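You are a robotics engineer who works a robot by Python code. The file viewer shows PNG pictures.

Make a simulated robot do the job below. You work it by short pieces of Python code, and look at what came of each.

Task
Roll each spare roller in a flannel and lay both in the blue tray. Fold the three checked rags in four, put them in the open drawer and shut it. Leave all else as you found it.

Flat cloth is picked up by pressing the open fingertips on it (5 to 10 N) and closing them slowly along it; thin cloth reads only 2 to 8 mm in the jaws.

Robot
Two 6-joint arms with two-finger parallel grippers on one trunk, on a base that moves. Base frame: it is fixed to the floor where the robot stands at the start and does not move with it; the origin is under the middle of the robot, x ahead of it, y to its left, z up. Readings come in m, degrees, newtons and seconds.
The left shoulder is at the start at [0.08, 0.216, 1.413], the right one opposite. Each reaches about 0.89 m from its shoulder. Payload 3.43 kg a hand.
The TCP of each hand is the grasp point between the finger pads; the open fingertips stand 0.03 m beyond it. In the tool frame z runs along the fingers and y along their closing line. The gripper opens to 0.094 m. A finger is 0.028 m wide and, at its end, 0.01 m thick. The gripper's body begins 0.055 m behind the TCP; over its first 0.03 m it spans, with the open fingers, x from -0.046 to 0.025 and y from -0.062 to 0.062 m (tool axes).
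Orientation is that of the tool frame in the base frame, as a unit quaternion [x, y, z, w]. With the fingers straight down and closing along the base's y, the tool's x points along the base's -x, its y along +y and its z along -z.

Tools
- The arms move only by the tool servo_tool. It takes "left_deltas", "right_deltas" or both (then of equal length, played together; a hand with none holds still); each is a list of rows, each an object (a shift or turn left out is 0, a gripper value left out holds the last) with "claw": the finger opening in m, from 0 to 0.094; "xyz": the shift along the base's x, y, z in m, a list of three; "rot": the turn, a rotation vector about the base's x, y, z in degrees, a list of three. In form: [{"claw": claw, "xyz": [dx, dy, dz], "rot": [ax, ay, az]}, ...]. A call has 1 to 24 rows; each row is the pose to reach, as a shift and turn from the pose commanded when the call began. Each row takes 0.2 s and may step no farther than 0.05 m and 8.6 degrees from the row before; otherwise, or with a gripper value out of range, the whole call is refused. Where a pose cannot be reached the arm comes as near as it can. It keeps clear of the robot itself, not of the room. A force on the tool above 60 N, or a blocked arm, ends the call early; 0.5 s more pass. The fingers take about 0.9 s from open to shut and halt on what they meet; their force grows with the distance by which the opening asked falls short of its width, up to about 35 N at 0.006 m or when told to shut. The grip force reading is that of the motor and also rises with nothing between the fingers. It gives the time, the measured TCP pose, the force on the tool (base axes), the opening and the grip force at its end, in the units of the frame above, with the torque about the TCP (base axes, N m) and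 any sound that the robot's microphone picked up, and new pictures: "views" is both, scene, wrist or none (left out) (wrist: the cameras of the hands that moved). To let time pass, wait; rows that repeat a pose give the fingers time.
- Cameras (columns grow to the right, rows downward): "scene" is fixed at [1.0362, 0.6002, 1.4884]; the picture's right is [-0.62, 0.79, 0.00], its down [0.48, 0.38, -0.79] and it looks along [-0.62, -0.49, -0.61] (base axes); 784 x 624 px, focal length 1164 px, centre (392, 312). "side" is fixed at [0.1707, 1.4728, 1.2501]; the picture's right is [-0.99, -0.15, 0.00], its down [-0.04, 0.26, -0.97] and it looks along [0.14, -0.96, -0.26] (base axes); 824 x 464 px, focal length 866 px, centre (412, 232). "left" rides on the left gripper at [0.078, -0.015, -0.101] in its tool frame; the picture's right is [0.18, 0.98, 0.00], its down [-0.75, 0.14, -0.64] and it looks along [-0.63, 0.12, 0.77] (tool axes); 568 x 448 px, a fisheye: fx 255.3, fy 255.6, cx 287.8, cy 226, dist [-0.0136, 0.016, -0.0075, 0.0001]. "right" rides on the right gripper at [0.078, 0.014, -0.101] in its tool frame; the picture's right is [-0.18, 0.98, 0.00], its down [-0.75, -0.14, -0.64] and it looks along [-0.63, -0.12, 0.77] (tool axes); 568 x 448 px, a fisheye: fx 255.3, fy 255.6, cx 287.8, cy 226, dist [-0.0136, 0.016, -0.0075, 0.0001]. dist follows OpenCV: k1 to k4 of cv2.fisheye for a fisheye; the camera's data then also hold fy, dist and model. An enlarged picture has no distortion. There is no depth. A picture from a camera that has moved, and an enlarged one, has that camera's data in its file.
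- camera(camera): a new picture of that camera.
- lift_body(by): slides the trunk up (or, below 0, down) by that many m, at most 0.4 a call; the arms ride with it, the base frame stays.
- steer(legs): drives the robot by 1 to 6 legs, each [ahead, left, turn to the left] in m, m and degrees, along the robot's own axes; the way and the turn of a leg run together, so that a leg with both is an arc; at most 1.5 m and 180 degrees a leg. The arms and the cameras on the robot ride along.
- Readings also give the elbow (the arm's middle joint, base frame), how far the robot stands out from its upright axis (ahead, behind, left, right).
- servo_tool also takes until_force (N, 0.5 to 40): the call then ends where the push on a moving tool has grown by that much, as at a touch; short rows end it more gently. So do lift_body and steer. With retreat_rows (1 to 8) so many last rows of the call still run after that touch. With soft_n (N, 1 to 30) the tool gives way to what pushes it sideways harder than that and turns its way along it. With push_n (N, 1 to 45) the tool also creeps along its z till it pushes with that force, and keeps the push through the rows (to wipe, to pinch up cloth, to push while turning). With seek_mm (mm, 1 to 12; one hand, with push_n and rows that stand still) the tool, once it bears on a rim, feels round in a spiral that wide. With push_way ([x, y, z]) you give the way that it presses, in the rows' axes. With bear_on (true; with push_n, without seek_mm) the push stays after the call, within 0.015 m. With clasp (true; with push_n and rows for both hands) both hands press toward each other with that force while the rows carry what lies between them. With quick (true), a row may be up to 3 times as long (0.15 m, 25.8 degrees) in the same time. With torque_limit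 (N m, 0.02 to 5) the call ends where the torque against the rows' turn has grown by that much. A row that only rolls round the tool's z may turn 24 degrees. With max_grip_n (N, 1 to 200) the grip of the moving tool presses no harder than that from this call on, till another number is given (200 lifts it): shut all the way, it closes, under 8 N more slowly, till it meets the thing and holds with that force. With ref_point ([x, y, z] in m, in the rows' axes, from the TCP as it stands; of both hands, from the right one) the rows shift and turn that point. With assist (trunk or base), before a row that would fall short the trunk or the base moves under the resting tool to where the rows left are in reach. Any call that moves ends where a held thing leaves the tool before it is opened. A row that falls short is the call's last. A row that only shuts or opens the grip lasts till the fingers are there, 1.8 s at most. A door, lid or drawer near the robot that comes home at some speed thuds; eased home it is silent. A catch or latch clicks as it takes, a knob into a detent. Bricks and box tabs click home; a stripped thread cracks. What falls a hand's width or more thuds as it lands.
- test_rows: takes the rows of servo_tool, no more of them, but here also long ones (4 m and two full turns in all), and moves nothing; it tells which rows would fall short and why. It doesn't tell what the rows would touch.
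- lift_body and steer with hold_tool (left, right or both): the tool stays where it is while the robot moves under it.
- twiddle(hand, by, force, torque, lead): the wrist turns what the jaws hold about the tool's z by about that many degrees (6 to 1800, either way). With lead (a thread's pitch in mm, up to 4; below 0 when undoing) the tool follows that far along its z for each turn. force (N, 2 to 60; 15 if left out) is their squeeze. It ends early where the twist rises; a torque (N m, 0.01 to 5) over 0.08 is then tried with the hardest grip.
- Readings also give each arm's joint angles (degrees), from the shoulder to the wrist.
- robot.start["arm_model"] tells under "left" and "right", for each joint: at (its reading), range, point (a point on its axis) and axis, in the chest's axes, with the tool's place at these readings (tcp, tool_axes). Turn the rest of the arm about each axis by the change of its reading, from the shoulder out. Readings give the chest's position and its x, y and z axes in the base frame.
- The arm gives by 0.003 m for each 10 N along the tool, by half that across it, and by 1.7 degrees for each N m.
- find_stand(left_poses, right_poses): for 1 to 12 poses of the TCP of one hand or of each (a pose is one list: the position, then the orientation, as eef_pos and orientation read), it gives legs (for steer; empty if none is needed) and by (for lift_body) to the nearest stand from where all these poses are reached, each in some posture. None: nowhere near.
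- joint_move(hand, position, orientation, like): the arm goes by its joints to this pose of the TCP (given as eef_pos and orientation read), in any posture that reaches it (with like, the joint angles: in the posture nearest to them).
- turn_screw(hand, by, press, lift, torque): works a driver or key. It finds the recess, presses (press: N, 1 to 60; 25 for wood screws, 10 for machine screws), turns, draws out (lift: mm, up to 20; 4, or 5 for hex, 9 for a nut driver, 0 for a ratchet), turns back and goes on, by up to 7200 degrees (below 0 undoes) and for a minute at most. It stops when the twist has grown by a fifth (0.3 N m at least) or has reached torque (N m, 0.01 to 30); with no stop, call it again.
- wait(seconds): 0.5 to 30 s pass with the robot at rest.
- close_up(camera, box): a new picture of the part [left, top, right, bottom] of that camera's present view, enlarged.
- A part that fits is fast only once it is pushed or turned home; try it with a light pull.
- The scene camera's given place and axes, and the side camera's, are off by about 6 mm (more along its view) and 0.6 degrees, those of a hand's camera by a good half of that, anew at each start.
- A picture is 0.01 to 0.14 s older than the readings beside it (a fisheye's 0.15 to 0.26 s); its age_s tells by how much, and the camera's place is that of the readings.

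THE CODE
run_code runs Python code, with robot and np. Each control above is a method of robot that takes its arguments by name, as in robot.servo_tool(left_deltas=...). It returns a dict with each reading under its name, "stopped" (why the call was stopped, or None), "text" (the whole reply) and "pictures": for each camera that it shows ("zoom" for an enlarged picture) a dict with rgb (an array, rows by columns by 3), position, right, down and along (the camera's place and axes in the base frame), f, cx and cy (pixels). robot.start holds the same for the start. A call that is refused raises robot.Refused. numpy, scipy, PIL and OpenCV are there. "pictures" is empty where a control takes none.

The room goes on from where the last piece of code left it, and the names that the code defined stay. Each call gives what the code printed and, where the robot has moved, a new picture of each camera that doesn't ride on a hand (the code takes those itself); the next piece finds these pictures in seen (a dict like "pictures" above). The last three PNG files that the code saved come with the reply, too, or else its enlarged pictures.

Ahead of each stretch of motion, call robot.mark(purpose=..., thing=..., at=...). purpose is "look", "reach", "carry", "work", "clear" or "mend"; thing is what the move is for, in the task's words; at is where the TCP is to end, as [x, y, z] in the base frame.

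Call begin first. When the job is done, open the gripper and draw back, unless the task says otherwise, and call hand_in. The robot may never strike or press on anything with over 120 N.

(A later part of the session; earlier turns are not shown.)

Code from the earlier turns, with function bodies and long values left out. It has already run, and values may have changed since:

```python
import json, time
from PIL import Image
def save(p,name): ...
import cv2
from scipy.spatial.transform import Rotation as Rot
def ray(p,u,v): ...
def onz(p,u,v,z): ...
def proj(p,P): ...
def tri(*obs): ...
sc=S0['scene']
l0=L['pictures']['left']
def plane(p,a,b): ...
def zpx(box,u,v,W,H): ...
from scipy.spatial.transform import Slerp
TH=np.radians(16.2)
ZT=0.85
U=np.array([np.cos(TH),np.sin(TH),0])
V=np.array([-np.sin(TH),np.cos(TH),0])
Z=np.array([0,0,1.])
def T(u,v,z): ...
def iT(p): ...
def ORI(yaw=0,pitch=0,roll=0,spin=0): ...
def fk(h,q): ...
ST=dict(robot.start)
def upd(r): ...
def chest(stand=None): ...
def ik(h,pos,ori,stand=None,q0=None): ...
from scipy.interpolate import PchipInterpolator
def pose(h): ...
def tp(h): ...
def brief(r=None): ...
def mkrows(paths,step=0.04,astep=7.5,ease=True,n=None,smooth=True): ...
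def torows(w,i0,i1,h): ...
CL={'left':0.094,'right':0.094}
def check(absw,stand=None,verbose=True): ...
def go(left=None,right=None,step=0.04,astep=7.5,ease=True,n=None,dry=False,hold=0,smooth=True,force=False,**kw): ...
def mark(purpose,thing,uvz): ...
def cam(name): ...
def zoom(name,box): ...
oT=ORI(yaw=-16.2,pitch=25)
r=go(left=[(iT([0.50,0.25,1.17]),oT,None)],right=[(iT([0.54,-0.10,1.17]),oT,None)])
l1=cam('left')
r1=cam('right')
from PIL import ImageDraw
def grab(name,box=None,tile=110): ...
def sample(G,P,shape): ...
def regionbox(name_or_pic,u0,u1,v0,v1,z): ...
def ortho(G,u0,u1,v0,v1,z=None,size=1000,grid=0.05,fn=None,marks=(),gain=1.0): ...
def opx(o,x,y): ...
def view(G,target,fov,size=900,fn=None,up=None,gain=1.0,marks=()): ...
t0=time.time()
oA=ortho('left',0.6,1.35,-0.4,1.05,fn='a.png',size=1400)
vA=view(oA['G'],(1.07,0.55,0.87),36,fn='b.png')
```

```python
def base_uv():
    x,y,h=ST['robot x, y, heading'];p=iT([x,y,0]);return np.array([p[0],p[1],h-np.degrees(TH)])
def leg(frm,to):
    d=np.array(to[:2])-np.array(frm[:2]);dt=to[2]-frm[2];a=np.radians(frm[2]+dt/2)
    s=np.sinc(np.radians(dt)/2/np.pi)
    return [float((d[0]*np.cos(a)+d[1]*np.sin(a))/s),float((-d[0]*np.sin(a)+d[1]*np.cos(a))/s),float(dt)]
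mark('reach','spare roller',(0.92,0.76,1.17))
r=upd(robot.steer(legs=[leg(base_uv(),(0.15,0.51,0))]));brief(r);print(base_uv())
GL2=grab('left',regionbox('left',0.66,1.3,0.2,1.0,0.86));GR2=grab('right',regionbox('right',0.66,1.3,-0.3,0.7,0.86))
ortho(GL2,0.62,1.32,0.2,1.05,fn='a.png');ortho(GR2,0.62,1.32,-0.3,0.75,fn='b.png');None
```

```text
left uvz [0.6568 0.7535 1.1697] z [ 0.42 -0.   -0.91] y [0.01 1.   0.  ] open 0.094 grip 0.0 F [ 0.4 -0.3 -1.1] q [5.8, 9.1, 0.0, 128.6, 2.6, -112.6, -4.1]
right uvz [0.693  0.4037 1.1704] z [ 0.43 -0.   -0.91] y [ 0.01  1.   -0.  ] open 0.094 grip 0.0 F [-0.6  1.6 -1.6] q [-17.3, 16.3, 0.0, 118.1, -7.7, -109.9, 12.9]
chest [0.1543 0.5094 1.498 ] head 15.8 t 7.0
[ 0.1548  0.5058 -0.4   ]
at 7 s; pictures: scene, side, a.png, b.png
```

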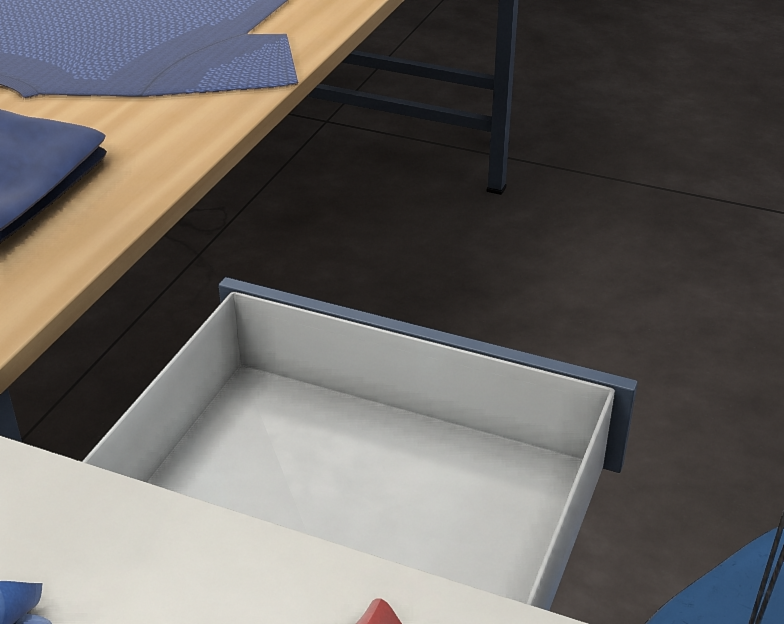

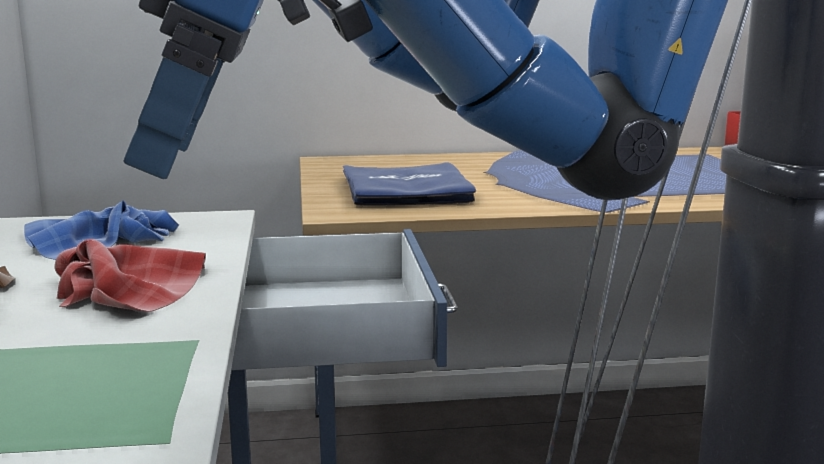

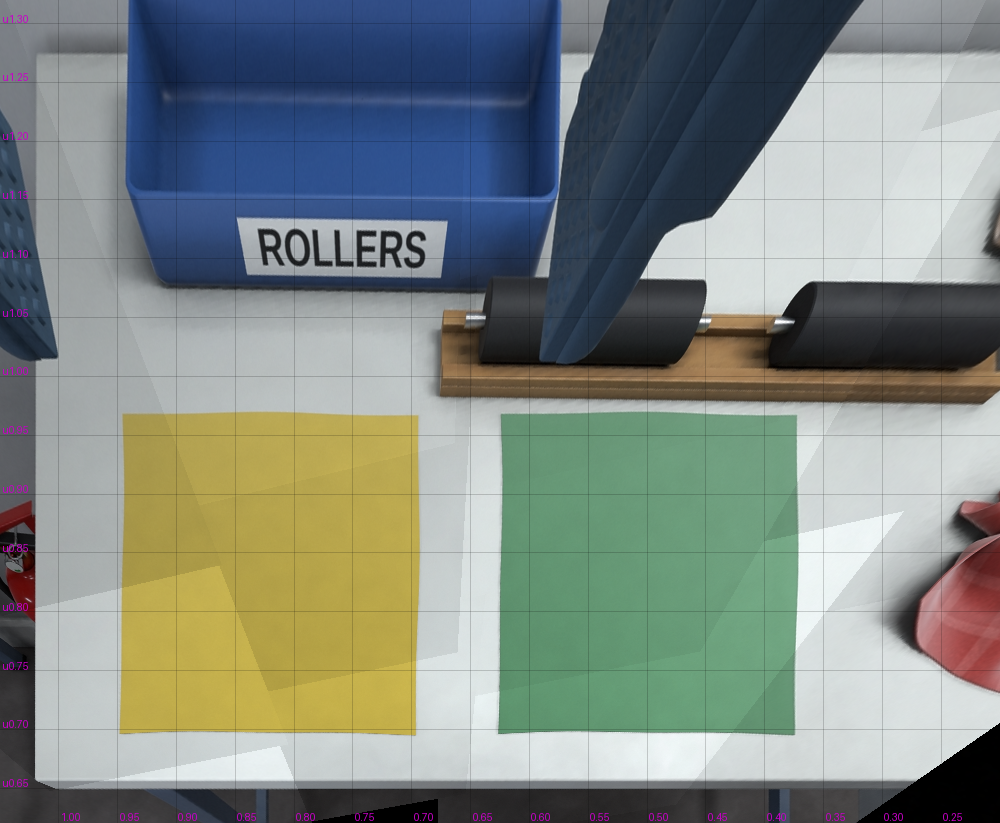

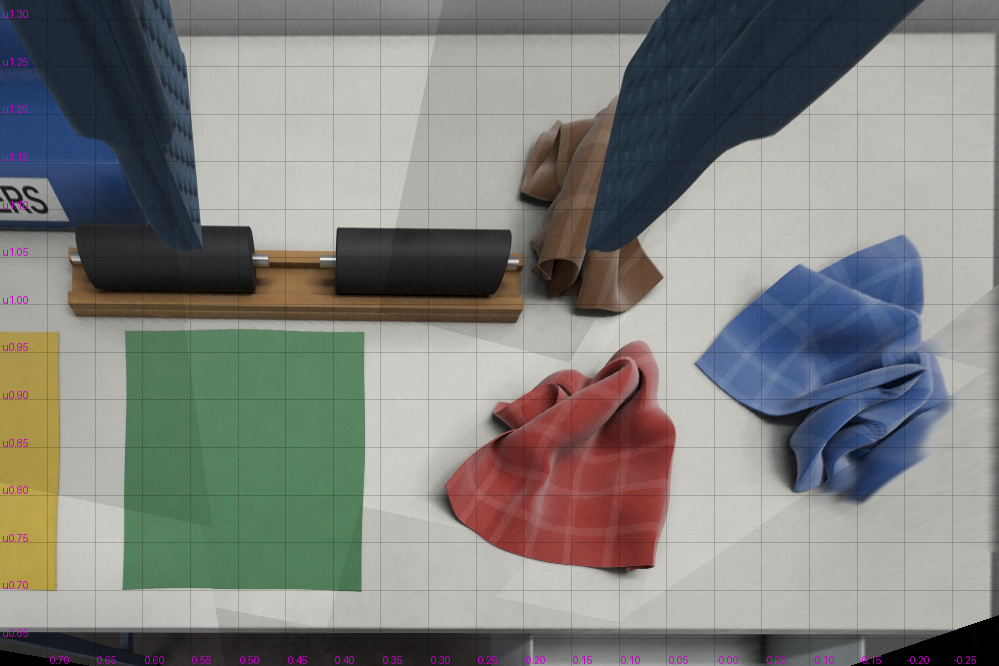

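```python
def oo(G,u1,v1,res,x,y,z=None):
    P=T(u1-y*res,v1-x*res,ZT if z is None else z);b=G['base'];px=proj(b,P)[0];return (b,px[0],px[1])
def tt(*obs):
    X,e=tri(*obs);return iT(X),np.round(e,4)
a=lambda x,y:oo(GL2,1.32,1.05,0.00085,x,y);b=lambda x,y:oo(GR2,1.32,0.75,0.00105,x,y)
print('A left tip',tt(a(466,320),b(71,259)));print('A right tip',tt(a(711,324),b(268,261)));print('B left tip',tt(a(775,326),b(321,262)))
for pa,pb in[((501,414),(125,331)),((797,416),(364,332)),((498,733),(123,589)),((795,735),(361,591))]: print('green',tt(a(*pa),b(*pb)))
print('B right tip',iT(onz(*b(519,264),0.877)))
# roller diameter from silhouettes
for f,x,y0,y1 in[(a,660,280,366),(b,400,228,296)]:
    o,d0=ray(*f(x,y0));_,d1=ray(*f(x,y1));o=iT(o);d0=iT(d0);d1=iT(d1)
    a0=np.arctan2(d0[2],d0[0]);a1=np.arctan2(d1[2],d1[0]);am=(a0+a1)/2
    for zc in(0.874,0.878):
        D=(zc-o[2])/np.sin(am);print(zc,'u',o[0]+D*np.cos(am),'dia',2*D*np.sin(abs(a0-a1)/2))
for z in(0.89,0.9):
    print('tray top',z,[iT(onz(*a(*p),z)) for p in[(127,192),(557,196)]])
print('tray base',[iT(onz(*a(*p),ZT)) for p in[(160,285),(535,290)]])
v=view(GL2,(1.15,0.76,0.87),50,fn='a.png')
z=zoom('side',[100,320,240,460]);save(z,'b.png')
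```

```text
A left tip (array([1.0182, 0.6592, 0.8732]), array([0.0008, 0.0008]))
A right tip (array([1.0128, 0.4649, 0.8755]), array([0.0012, 0.0012]))
B left tip (array([1.0127, 0.4131, 0.8746]), array([0.0014, 0.0014]))
green (array([0.9779, 0.6218, 0.8429]), array([0.0013, 0.0013]))
green (array([0.9739, 0.3672, 0.8454]), array([0.0016, 0.0016]))
green (array([0.702 , 0.6244, 0.8423]), array([0.0019, 0.0019]))
green (array([0.6987, 0.3704, 0.8462]), array([0.0019, 0.0019]))
B right tip [1.01   0.2201 0.877 ]
0.874 u 1.011893429317047 dia 0.041162209493929326
0.878 u 1.0066016958578454 dia 0.04069749360915451
0.874 u 1.0140312183291877 dia 0.04229895593475948
0.878 u 1.0091548410356788 dia 0.04182315215596578
tray top 0.89 [array([1.0918, 0.9207, 0.89  ]), array([1.0888, 0.594 , 0.89  ])]
tray top 0.9 [array([1.0756, 0.9154, 0.9   ]), array([1.0726, 0.5983, 0.9   ])]
tray base [array([1.0776, 0.914 , 0.85  ]), array([1.0734, 0.5953, 0.85  ])]
at 7 s; pictures: a.png, b.png
```

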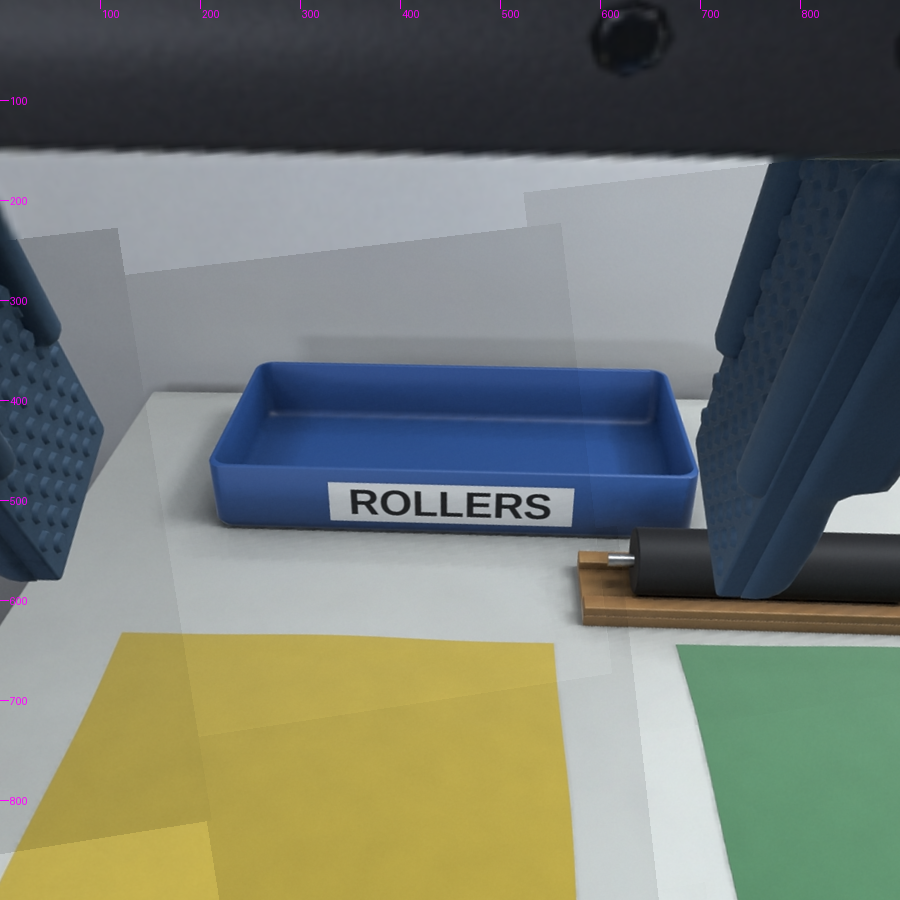

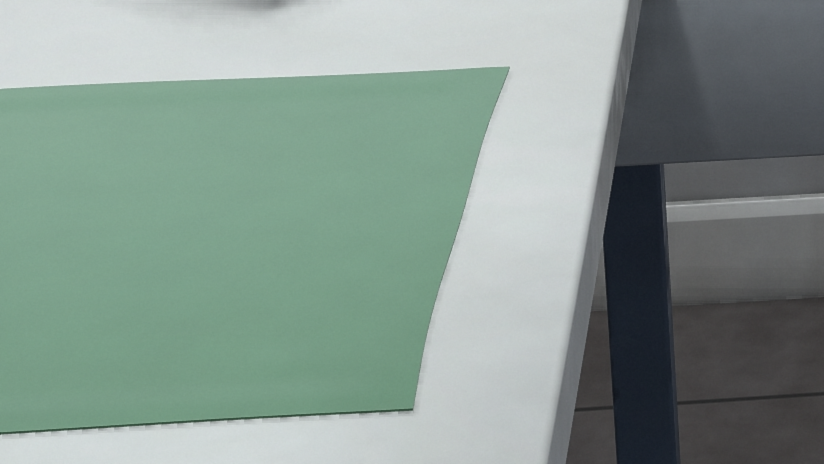

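```python
ZT=0.847
oL=lambda p=0,**k:ORI(pitch=p,spin=-90,**k); oR=lambda p=0,**k:ORI(pitch=p,spin=90,**k)
mark('reach','spare roller',(1.011,0.317,0.945))
r=upd(robot.steer(legs=[leg(base_uv(),(0.425,0.50,0))]));print(r['stopped'],base_uv())
r=go(left=[((0.82,0.70,1.06),ORI(pitch=15,spin=-45),0.07),((0.73,0.67,0.97),oL(),0.045)],right=[((0.99,0.345,1.05),ORI(pitch=15,spin=55),0.08),((1.011,0.317,0.945),oR(3),0.066)]);brief(r)
r2=cam('right');save(r2,'r.png');save(cam('left'),'l.png')
```

```text
None [ 0.4242  0.5013 -0.3   ]
left uvz [0.7272 0.6698 0.9709] z [ 0. -0. -1.] y [1. 0. 0.] open 0.0441 grip 0.1 F [ 0.  -1.8 -0.8] q [-11.5, -20.4, 0.0, 122.5, 0.1, -102.0, -78.2]
right uvz [1.0082 0.3166 0.9462] z [ 0.05  0.   -1.  ] y [-1.   -0.   -0.05] open 0.0661 grip 0.1 F [0.8 0.8 0.6] q [-3.8, 23.0, 0.0, 68.6, 0.0, -88.4, -86.5]
chest [0.4242 0.5008 1.498 ] head 15.9 t 13.8
  > left joints allow a turn about the tool's z of: [90.0, -250.0]
  > right joints allow a turn about the tool's z of: [250.0, -80.0]
at 14 s; pictures: scene, side, r.png, l.png
```

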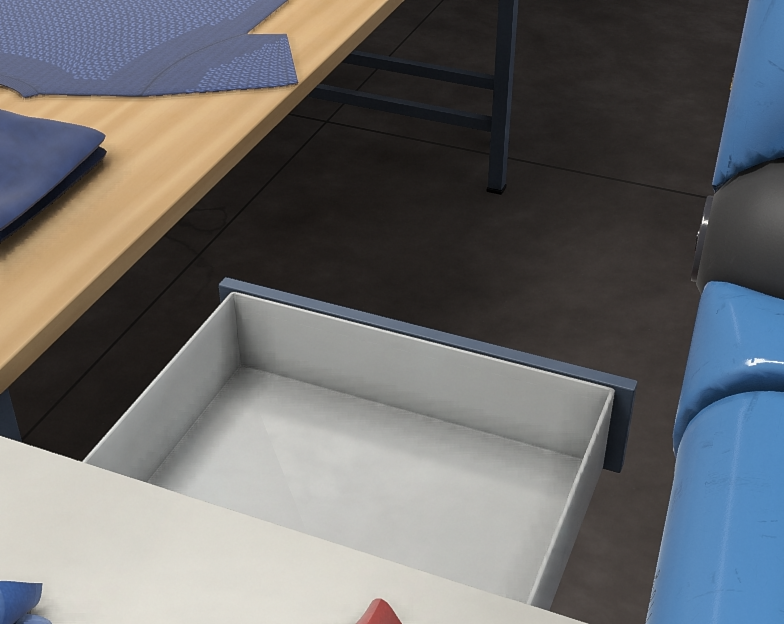

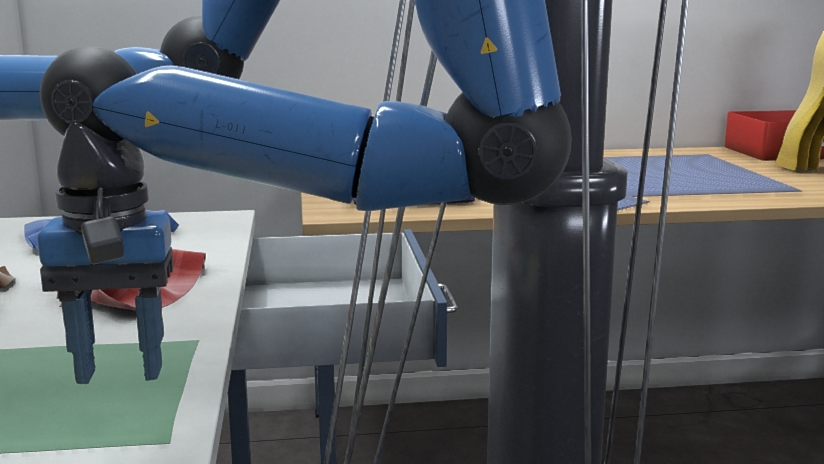

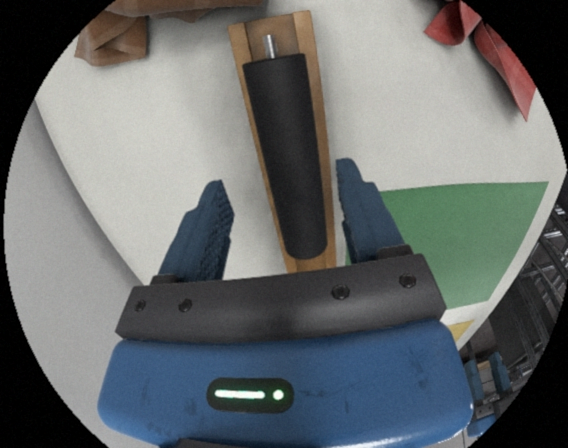

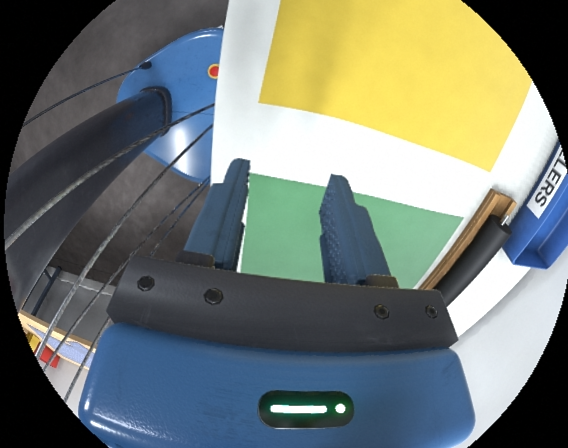

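```python
o=ortho('right',0.92,1.10,0.19,0.45,z=0.875,fn='a.png',size=800,grid=0.02,gain=1.5)
o2=ortho('left',0.66,1.02,0.55,0.85,fn='b.png',size=800,grid=0.02)
o3=ortho('right',0.66,1.02,0.3,0.7,fn='c.png',size=800,grid=0.02)
```

```text
at 14 s; pictures: a.png, b.png, c.png
```

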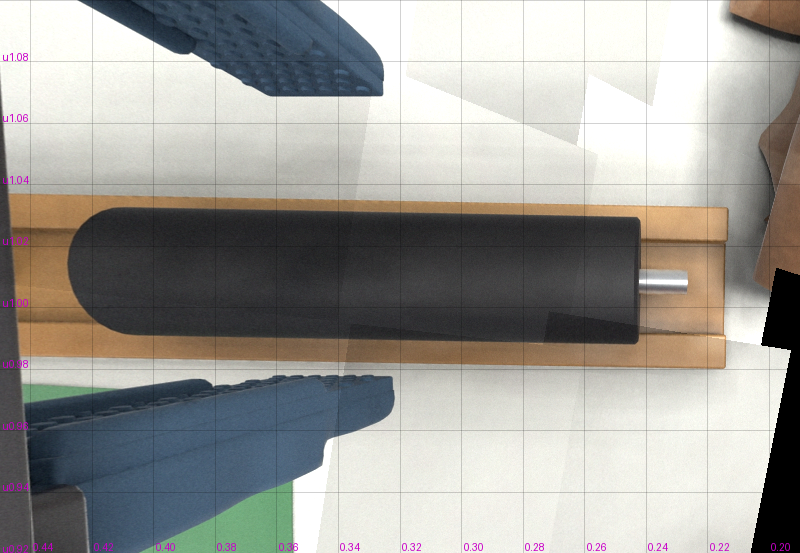

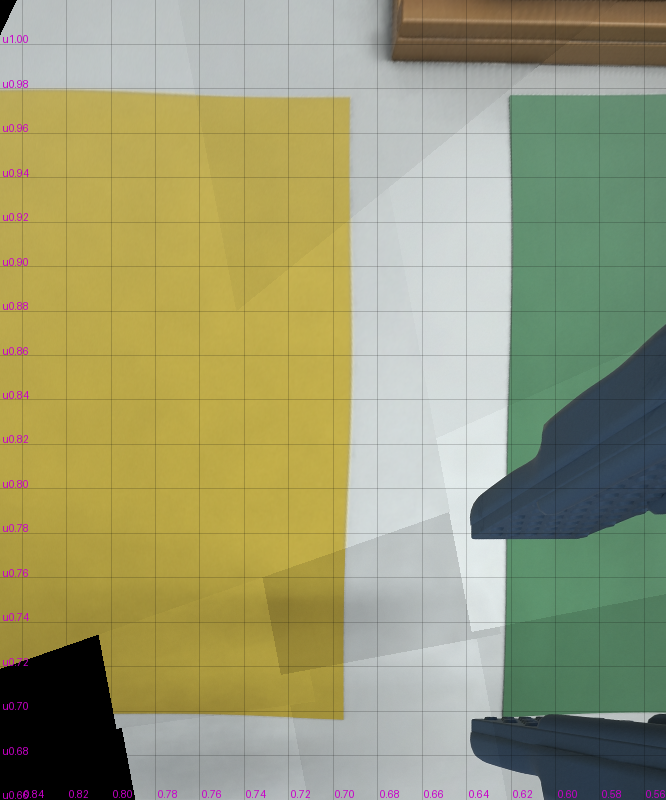

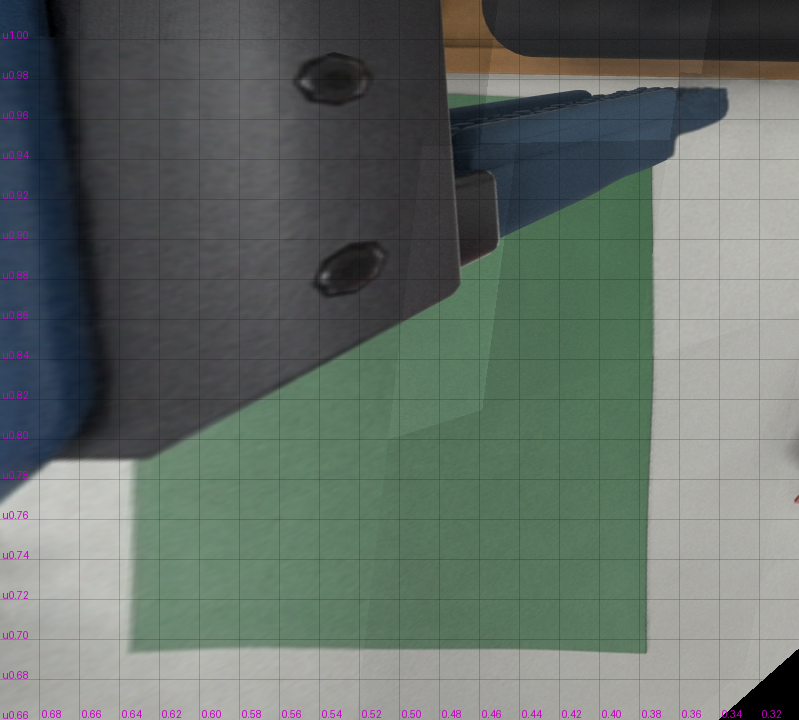

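```python
def grip(hands,w,rows=1,**kw):
    if isinstance(hands,str): hands=[hands]
    r=upd(robot.servo_tool(**{h+'_deltas':[{'claw':w}]*rows for h in hands},**kw))
    for h in hands: CL[h]=w
    return r
mark('reach','spare roller',(1.009,0.321,0.898))
r=go(right=[((1.009,0.321,0.898),oR(3),None)],step=0.025)
r=grip('right',0.0);brief(r)
if 0.034<ST['right_opening']<0.046:
    mark('carry','spare roller',(0.814,0.499,0.893))
    r=go(right=[((1.003,0.325,0.94),oR(3),None),((0.90,0.42,0.965),oR(1),None),((0.817,0.496,0.93),oR(0),None),((0.814,0.499,0.902),oR(0),None)],step=0.035);brief(r)
    r=go(right=[((0.814,0.499,0.885),None,None)],step=0.003,ease=False,until_force=5);brief(r)
save(cam('right'),'r.png');save(zoom('side',[0,260,240,460]),'s.png')
```

```text
left uvz [0.7271 0.6696 0.971 ] z [ 0. -0. -1.] y [1. 0. 0.] open 0.0441 grip 0.1 F [-0.4 -1.6 -0.8] q [-11.5, -20.4, 0.0, 122.5, 0.1, -102.1, -78.2]
right uvz [1.008  0.321  0.8979] z [ 0.04 -0.   -1.  ] y [-1.    0.   -0.04] open 0.0397 grip 35.1 F [-0.9  0.7 -1.5] q [-4.4, 25.4, 0.0, 56.1, -0.3, -79.0, -85.7]
chest [0.4237 0.5008 1.498 ] head 15.9 t 16.0
  > right joints allow a turn about the tool's z of: [250.0, -80.0]
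left uvz [0.7272 0.6698 0.971 ] z [ 0. -0. -1.] y [1. 0. 0.] open 0.0441 grip 0.0 F [-0.5 -1.6 -0.5] q [-11.5, -20.4, 0.0, 122.5, 0.1, -102.0, -78.2]
right uvz [0.8155 0.4995 0.9021] z [ 0.01 -0.   -1.  ] y [-1.    0.   -0.01] open 0.0397 grip 34.6 F [ 0.8  1.6 -3.5] q [-34.9, 3.7, 0.0, 87.3, -0.3, -90.8, -55.2]
chest [0.4241 0.5008 1.498 ] head 15.9 t 18.8
  > right joints allow a turn about the tool's z of: [220.0, -110.0]
STOPPED: stopped in row 6 (right hand): the force on the tool changed by as much as was asked; the commanded pose now lies on the row's line, as far along as the tool got
left uvz [0.7277 0.67   0.9707] z [-0. -0. -1.] y [ 1.  0. -0.] open 0.0441 grip 0.0 F [-0.7 -0.9 -1.3] q [-11.5, -20.4, 0.0, 122.5, 0.1, -102.1, -78.2]
right uvz [0.8146 0.4986 0.8903] z [ 0. -0. -1.] y [-1.  0. -0.] open 0.0397 grip 34.2 F [ 0.2  1.6 -1.1] q [-34.8, 3.7, 0.0, 85.2, -0.2, -88.8, -55.2]
chest [0.4248 0.5011 1.4979] head 15.9 t 20.5
  > right joints allow a turn about the tool's z of: [220.0, -110.0]
  > stopped in row 6 (right hand): the force on the tool changed by as much as was asked; the commanded pose now lies on the row's line, as far along as the tool got
at 21 s; pictures: scene, side, r.png, s.png
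```

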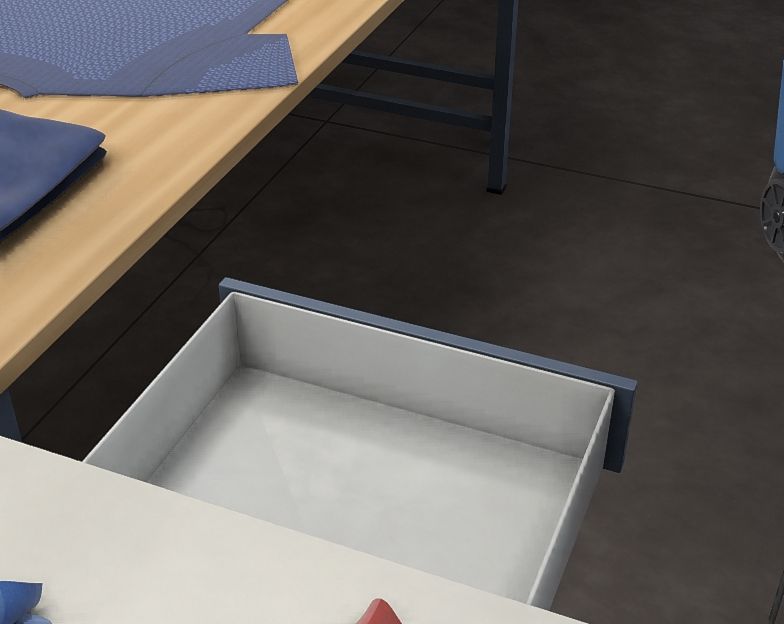

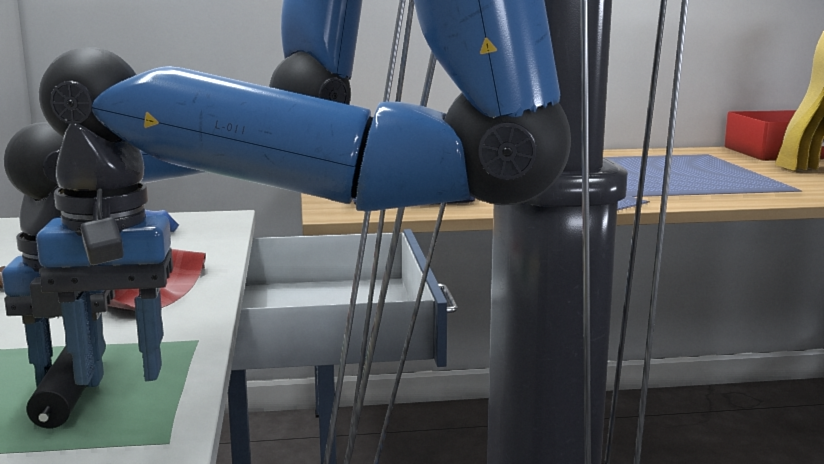

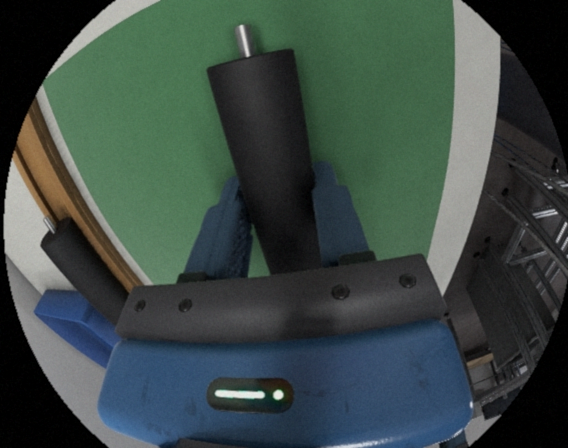

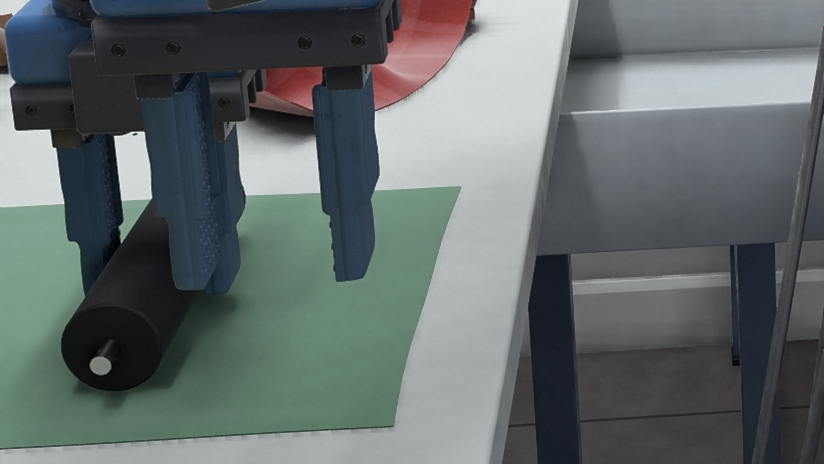

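```python
VC=0.499;DV=0.064
mark('clear','spare roller',(0.812,0.495,0.93))
r=grip('right',0.056)
mark('reach','green flannel',(0.724,VC-DV,0.884))
r=go(right=[((0.8135,0.495,0.93),oR(),None),((0.755,0.45,0.93),oR(),0.04),((0.724,VC-DV,0.884),oR(),0.036)],
     left=[((0.727,0.65,0.955),oL(),None),((0.725,0.59,0.925),oL(),0.04),((0.724,VC+DV,0.884),oL(),0.036)],step=0.03);brief(r)
save(cam('right'),'r.png');save(cam('left'),'l.png');save(zoom('side',[0,300,240,460]),'s.png')
```

```text
left uvz [0.7239 0.5627 0.8839] z [-0. -0. -1.] y [ 1.  0. -0.] open 0.036 grip 0.0 F [-0.2  0.5  0.9] q [-34.6, -13.4, 0.0, 101.4, 0.2, -88.2, -55.1]
right uvz [0.724  0.4349 0.8838] z [ 0.  0. -1.] y [-1. -0. -0.] open 0.0357 grip 0.0 F [ 1.9  1.2 -1.1] q [-34.5, -13.6, 0.0, 101.6, -0.1, -87.9, -56.0]
chest [0.4239 0.5006 1.498 ] head 15.9 t 23.2
  > left joints allow a turn about the tool's z of: [110.0, -220.0]
  > right joints allow a turn about the tool's z of: [220.0, -110.0]
at 23 s; pictures: scene, side, r.png, l.png, s.png
```

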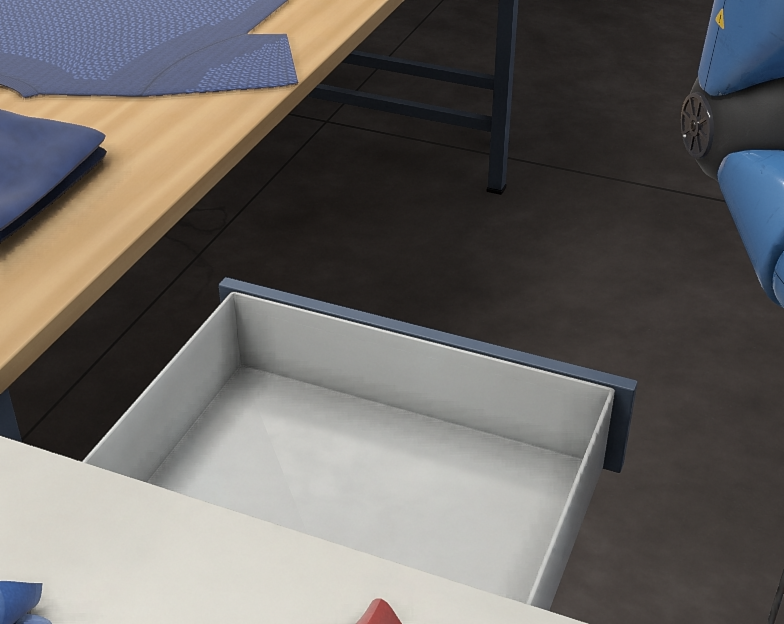

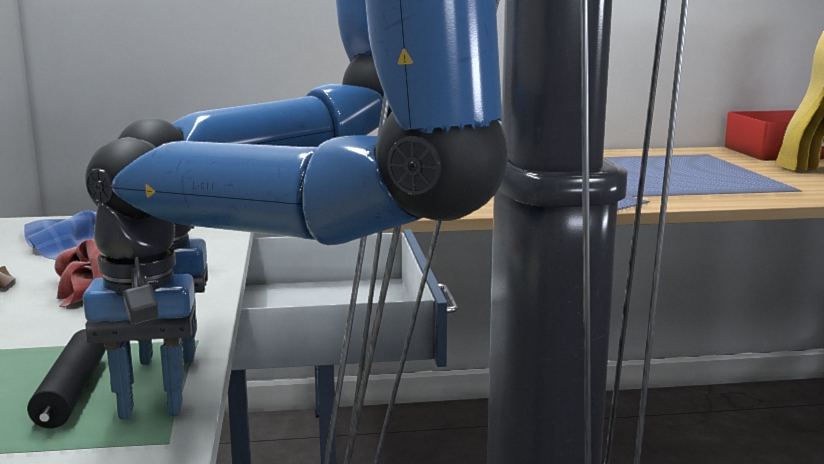

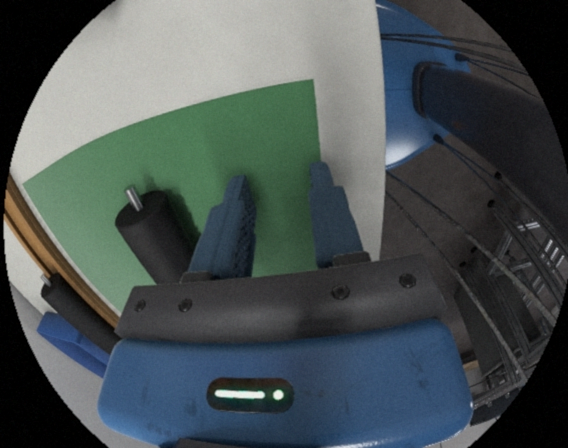

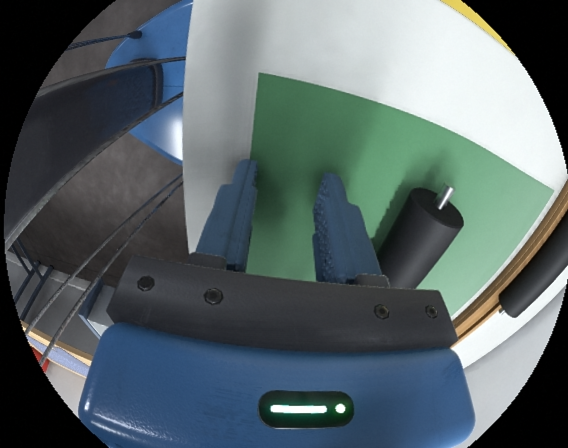

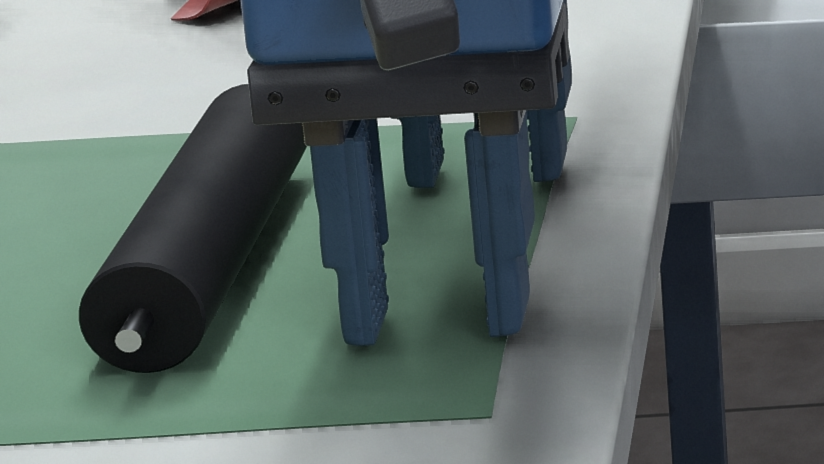

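```python
def fl(a): return [float(x) for x in a]
mark('work','green flannel',(0.74,VC-DV,0.877))
rows=[{'xyz':[0,0,-0.002]},{'xyz':[0,0,-0.004]},{'xyz':[0,0,-0.004]},{'xyz':[0,0,-0.004]}]
r=upd(robot.servo_tool(left_deltas=rows,right_deltas=rows,push_n=7));brief(r)
save(zoom('side',[60,340,220,460]),'s0.png')
```

```text
left uvz [0.7241 0.5624 0.8811] z [-0. -0. -1.] y [ 1.  0. -0.] open 0.036 grip 0.0 F [-1.1  1.4  6.9] q [-34.6, -13.2, 0.0, 100.7, 0.2, -87.6, -55.1]
right uvz [0.7242 0.4352 0.8811] z [-0. -0. -1.] y [-1.   -0.01  0.  ] open 0.0357 grip 0.6 F [0.7 0.3 7.8] q [-34.4, -13.3, 0.0, 100.8, 0.0, -87.6, -56.1]
chest [0.4229 0.5008 1.4981] head 15.9 t 24.1
  > left joints allow a turn about the tool's z of: [110.0, -220.0]
  > right joints allow a turn about the tool's z of: [220.0, -110.0]
at 24 s; pictures: scene, side, s0.png
```

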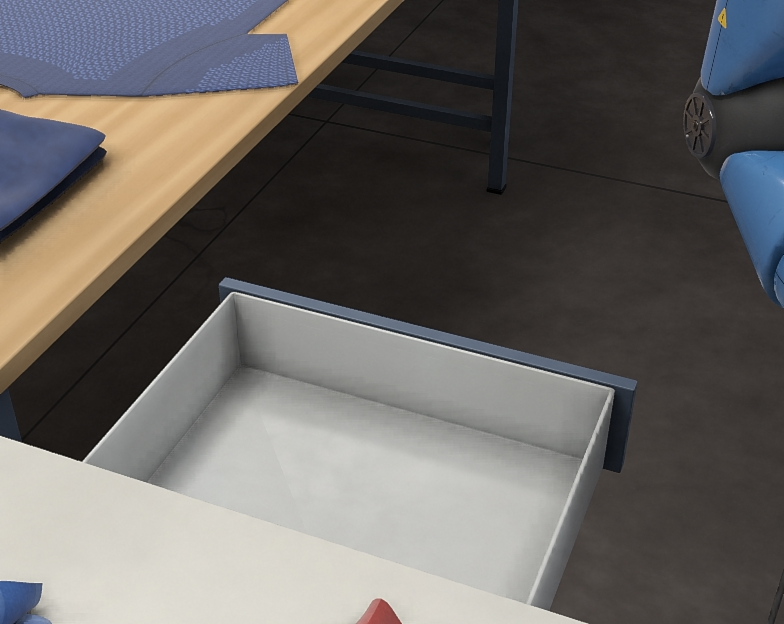

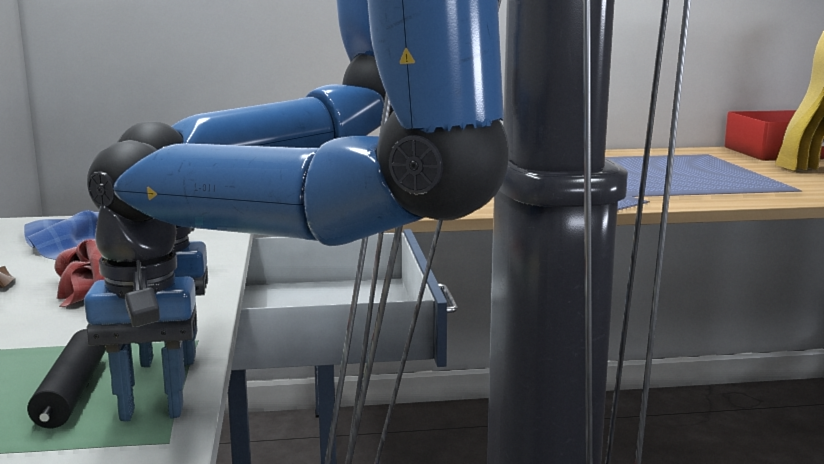

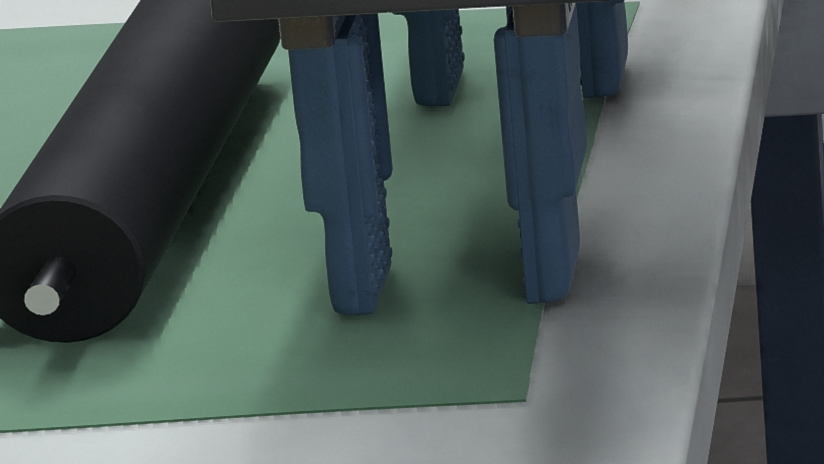

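```python
ZT=0.85
ws=[0.03,0.024,0.018,0.012,0.0,0.0]
rows=[{'claw':w,'xyz':fl(T((0.036-max(w,0.005))/2,0,0))} for w in ws]
r=upd(robot.servo_tool(left_deltas=rows,right_deltas=rows,push_n=7));CL['left']=CL['right']=0.0;brief(r)
save(zoom('side',[60,340,220,460]),'s0.png');save(zoom('left',[200,50,400,230]),'l.png');save(zoom('right',[180,50,380,230]),'r.png')
```

```text
left uvz [0.739  0.5625 0.8812] z [ 0.   -0.01 -1.  ] y [1. 0. 0.] open 0.0078 grip 4.4 F [-3.1 -1.  10.1] q [-32.7, -11.4, 0.0, 99.1, 0.3, -87.6, -57.0]
right uvz [0.7388 0.4361 0.8812] z [ 0.01  0.   -1.  ] y [-1.   -0.01 -0.01] open 0.002 grip 34.7 F [-0.5  2.4  6.2] q [-32.8, -11.5, 0.0, 99.2, 0.0, -87.5, -57.8]
chest [0.4221 0.5009 1.498 ] head 15.9 t 25.8
  > left joints allow a turn about the tool's z of: [110.0, -230.0]
  > right joints allow a turn about the tool's z of: [230.0, -110.0]
at 26 s; pictures: scene, side, s0.png, l.png, r.png
```

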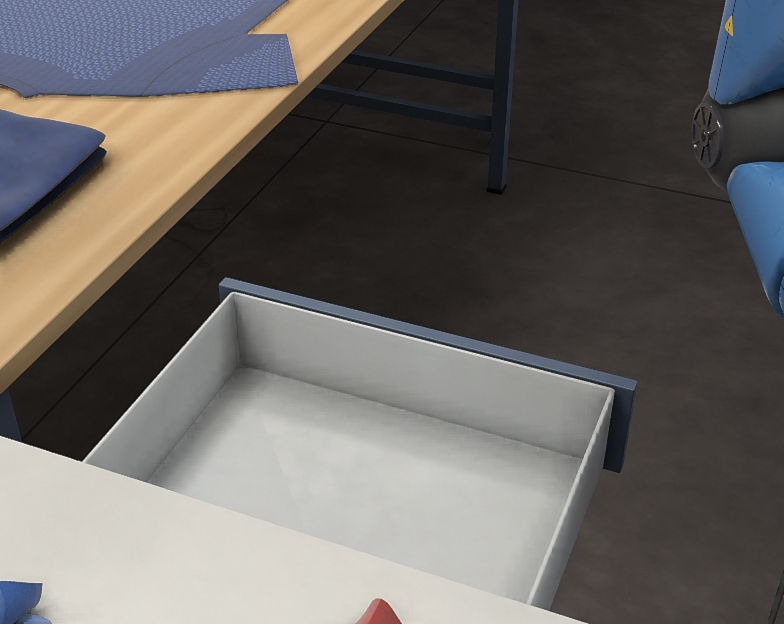

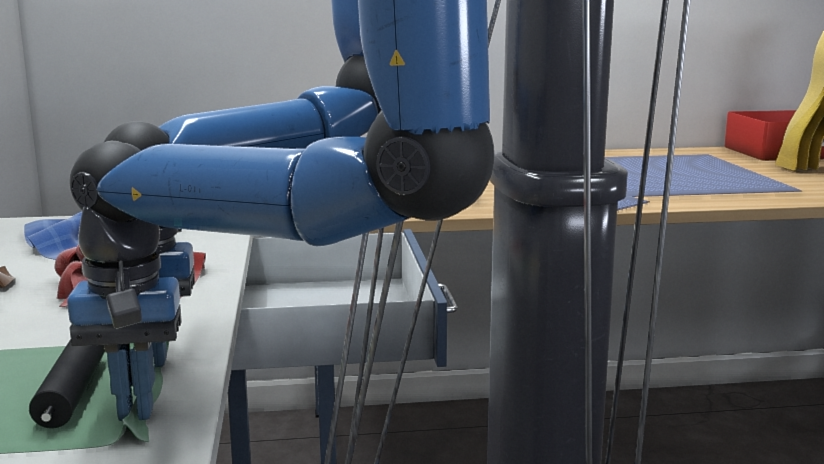

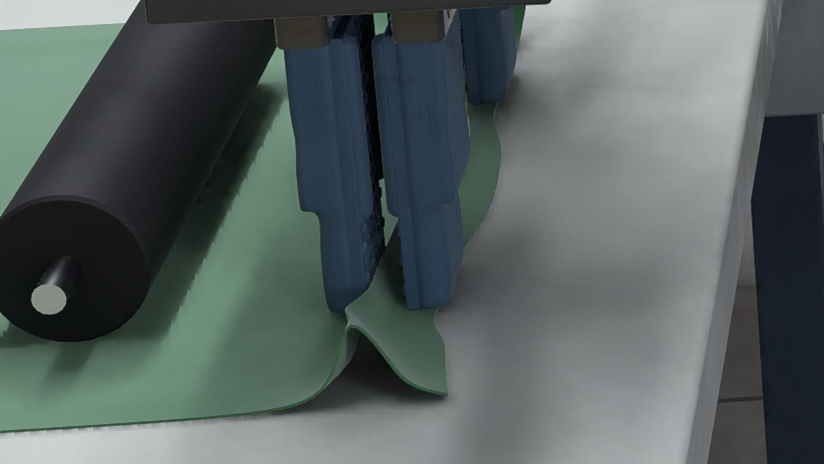

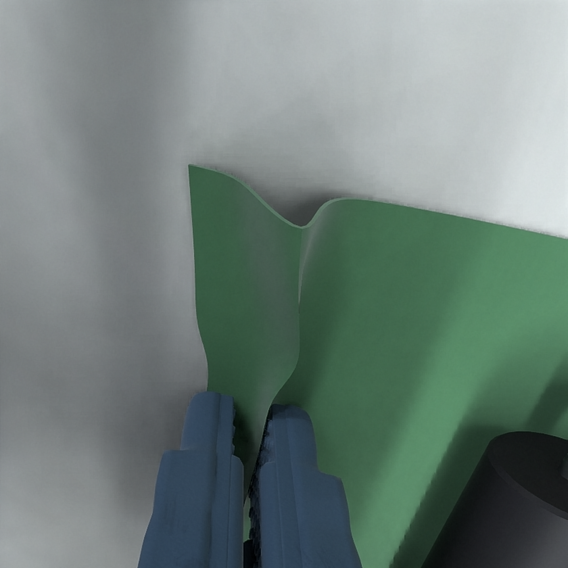

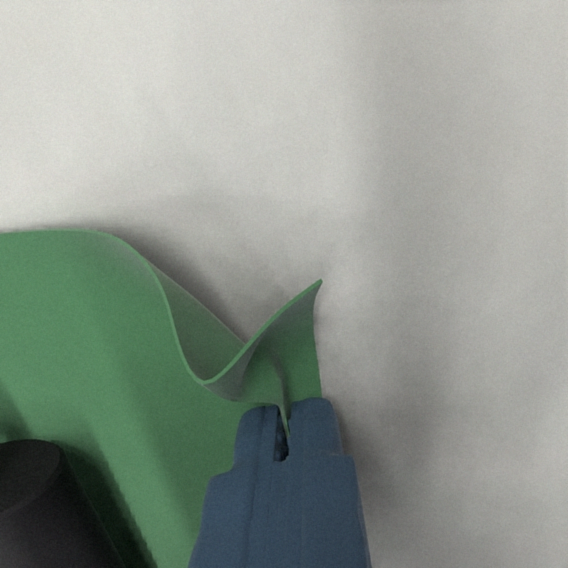

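```python
r=upd(robot.wait(seconds=0.5));brief(r)
save(zoom('side',[60,340,220,460]),'s0.png');save(zoom('left',[200,50,400,230]),'l.png')
```

```text
left uvz [0.7392 0.5624 0.8812] z [ 0.   -0.01 -1.  ] y [1. 0. 0.] open 0.0078 grip 4.2 F [-2.6 -0.9  8.1] q [-32.7, -11.4, 0.0, 99.1, 0.3, -87.6, -57.0]
right uvz [0.7389 0.4361 0.8812] z [ 0.01  0.   -1.  ] y [-1.   -0.01 -0.01] open 0.002 grip 35.2 F [-0.8  2.4  6.5] q [-32.8, -11.4, 0.0, 99.2, 0.0, -87.5, -57.8]
chest [0.4223 0.501  1.498 ] head 15.9 t 26.4
at 26 s; pictures: scene, side, s0.png, l.png
```

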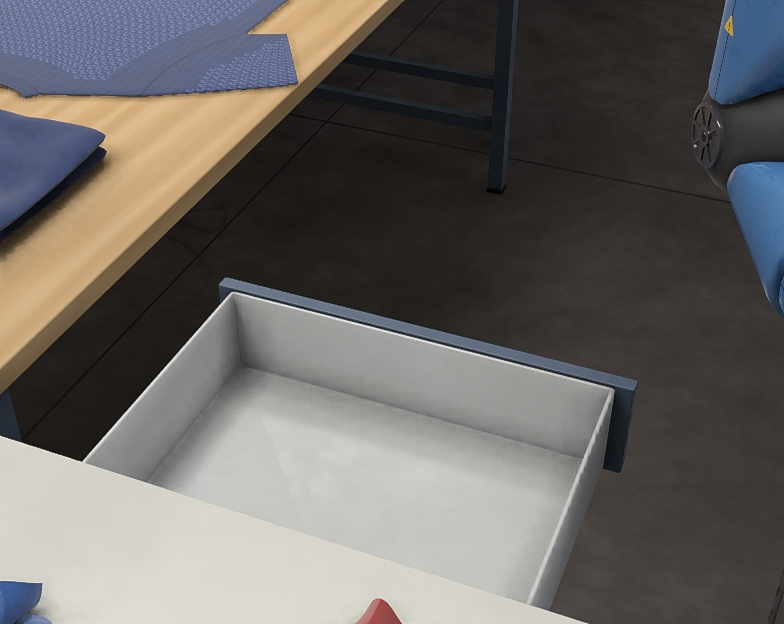

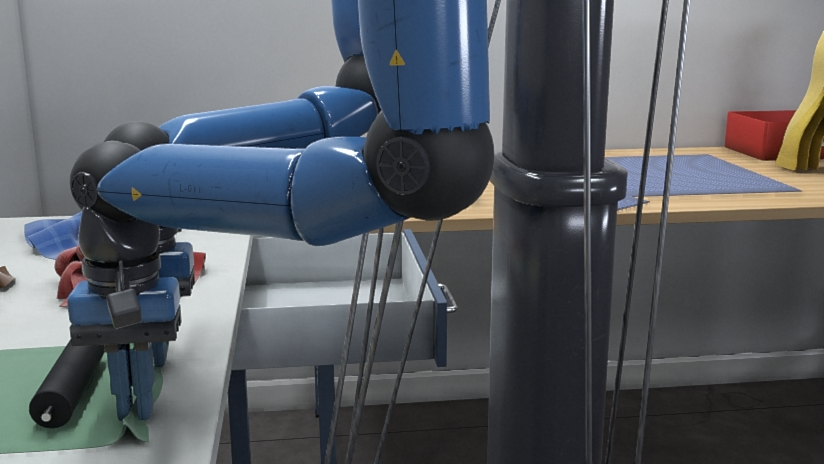

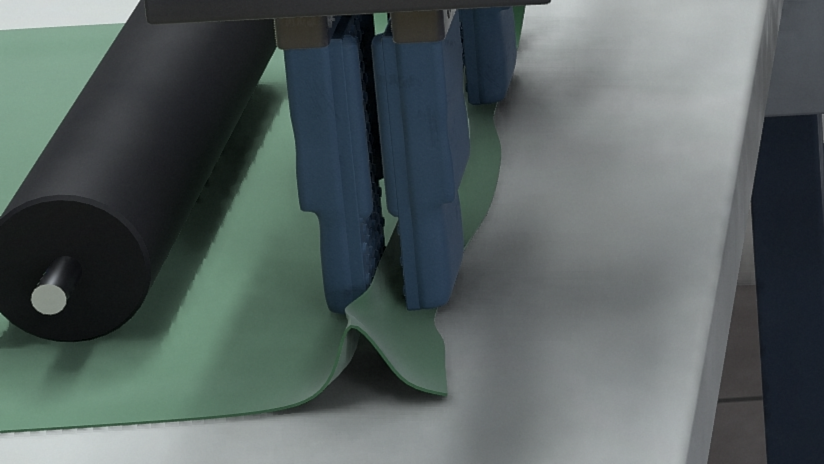

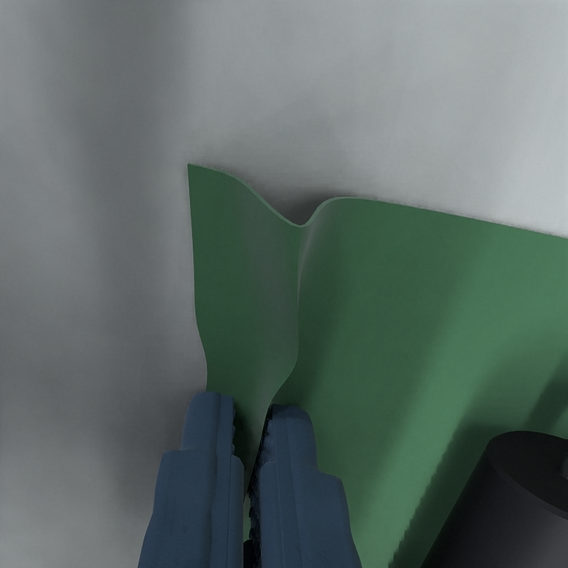

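```python
r=grip('left',0.0);brief(r);print(r['text'])
save(zoom('side',[60,340,220,460]),'s0.png')
```

```text
left uvz [0.7392 0.5624 0.8812] z [ 0.   -0.01 -1.  ] y [1. 0. 0.] open 0.0078 grip 4.2 F [-2.4 -0.9  8. ] q [-32.7, -11.4, 0.0, 99.1, 0.3, -87.6, -57.0]
right uvz [0.7389 0.4361 0.8812] z [ 0.01  0.   -1.  ] y [-1.   -0.01 -0.01] open 0.002 grip 35.0 F [-0.8  2.4  6.4] q [-32.8, -11.4, 0.0, 99.2, 0.0, -87.5, -57.8]
chest [0.4222 0.501  1.498 ] head 15.9 t 26.7
  > left joints allow a turn about the tool's z of: [110.0, -230.0]
clock: 26.7
left_eef_pos: [0.5529, 0.7463, 0.8812]
left_orientation: [0.6, 0.8, -0.002, 0.003]
left_contact_force: [-2.1, -1.5, 8.0]
left_mean force: [-2.15, -1.5, 8.01]
left_torque: [-0.05, -0.17, 0.04]
left_opening: 0.0078
left_grip_force: 4.2
left_joint angles: [-32.7, -11.4, 0.0, 99.1, 0.3, -87.6, -57.0]
left_elbow: [0.251, 0.839, 1.136]
right_eef_pos: [0.5879, 0.6249, 0.8812]
right_orientation: [0.802, -0.598, 0.001, -0.003]
right_contact_force: [-1.4, 2.1, 6.4]
right_mean force: [-1.43, 2.06, 6.46]
right_torque: [-0.35, 0.18, 0.05]
right_opening: 0.002
right_grip_force: 35.0
right_joint angles: [-32.8, -11.4, 0.0, 99.2, 0.0, -87.5, -57.8]
right_elbow: [0.38, 0.3871, 1.136]
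left joints allow a turn about the tool's z of: [110.0, -230.0]
trunk travel left (down, up): [-0.83, 0.01]
robot x, y, heading: [0.2673, 0.5996, 15.9]
stands out: [0.37, 0.4, 0.34, 0.35]
chest position: [0.2657, 0.5989, 1.498]
chest axes: [[0.9614, 0.2752, 0.0011], [-0.2752, 0.9614, -0.0001], [-0.0011, -0.0003, 1.0]]
at 27 s; pictures: scene, side, s0.png
```

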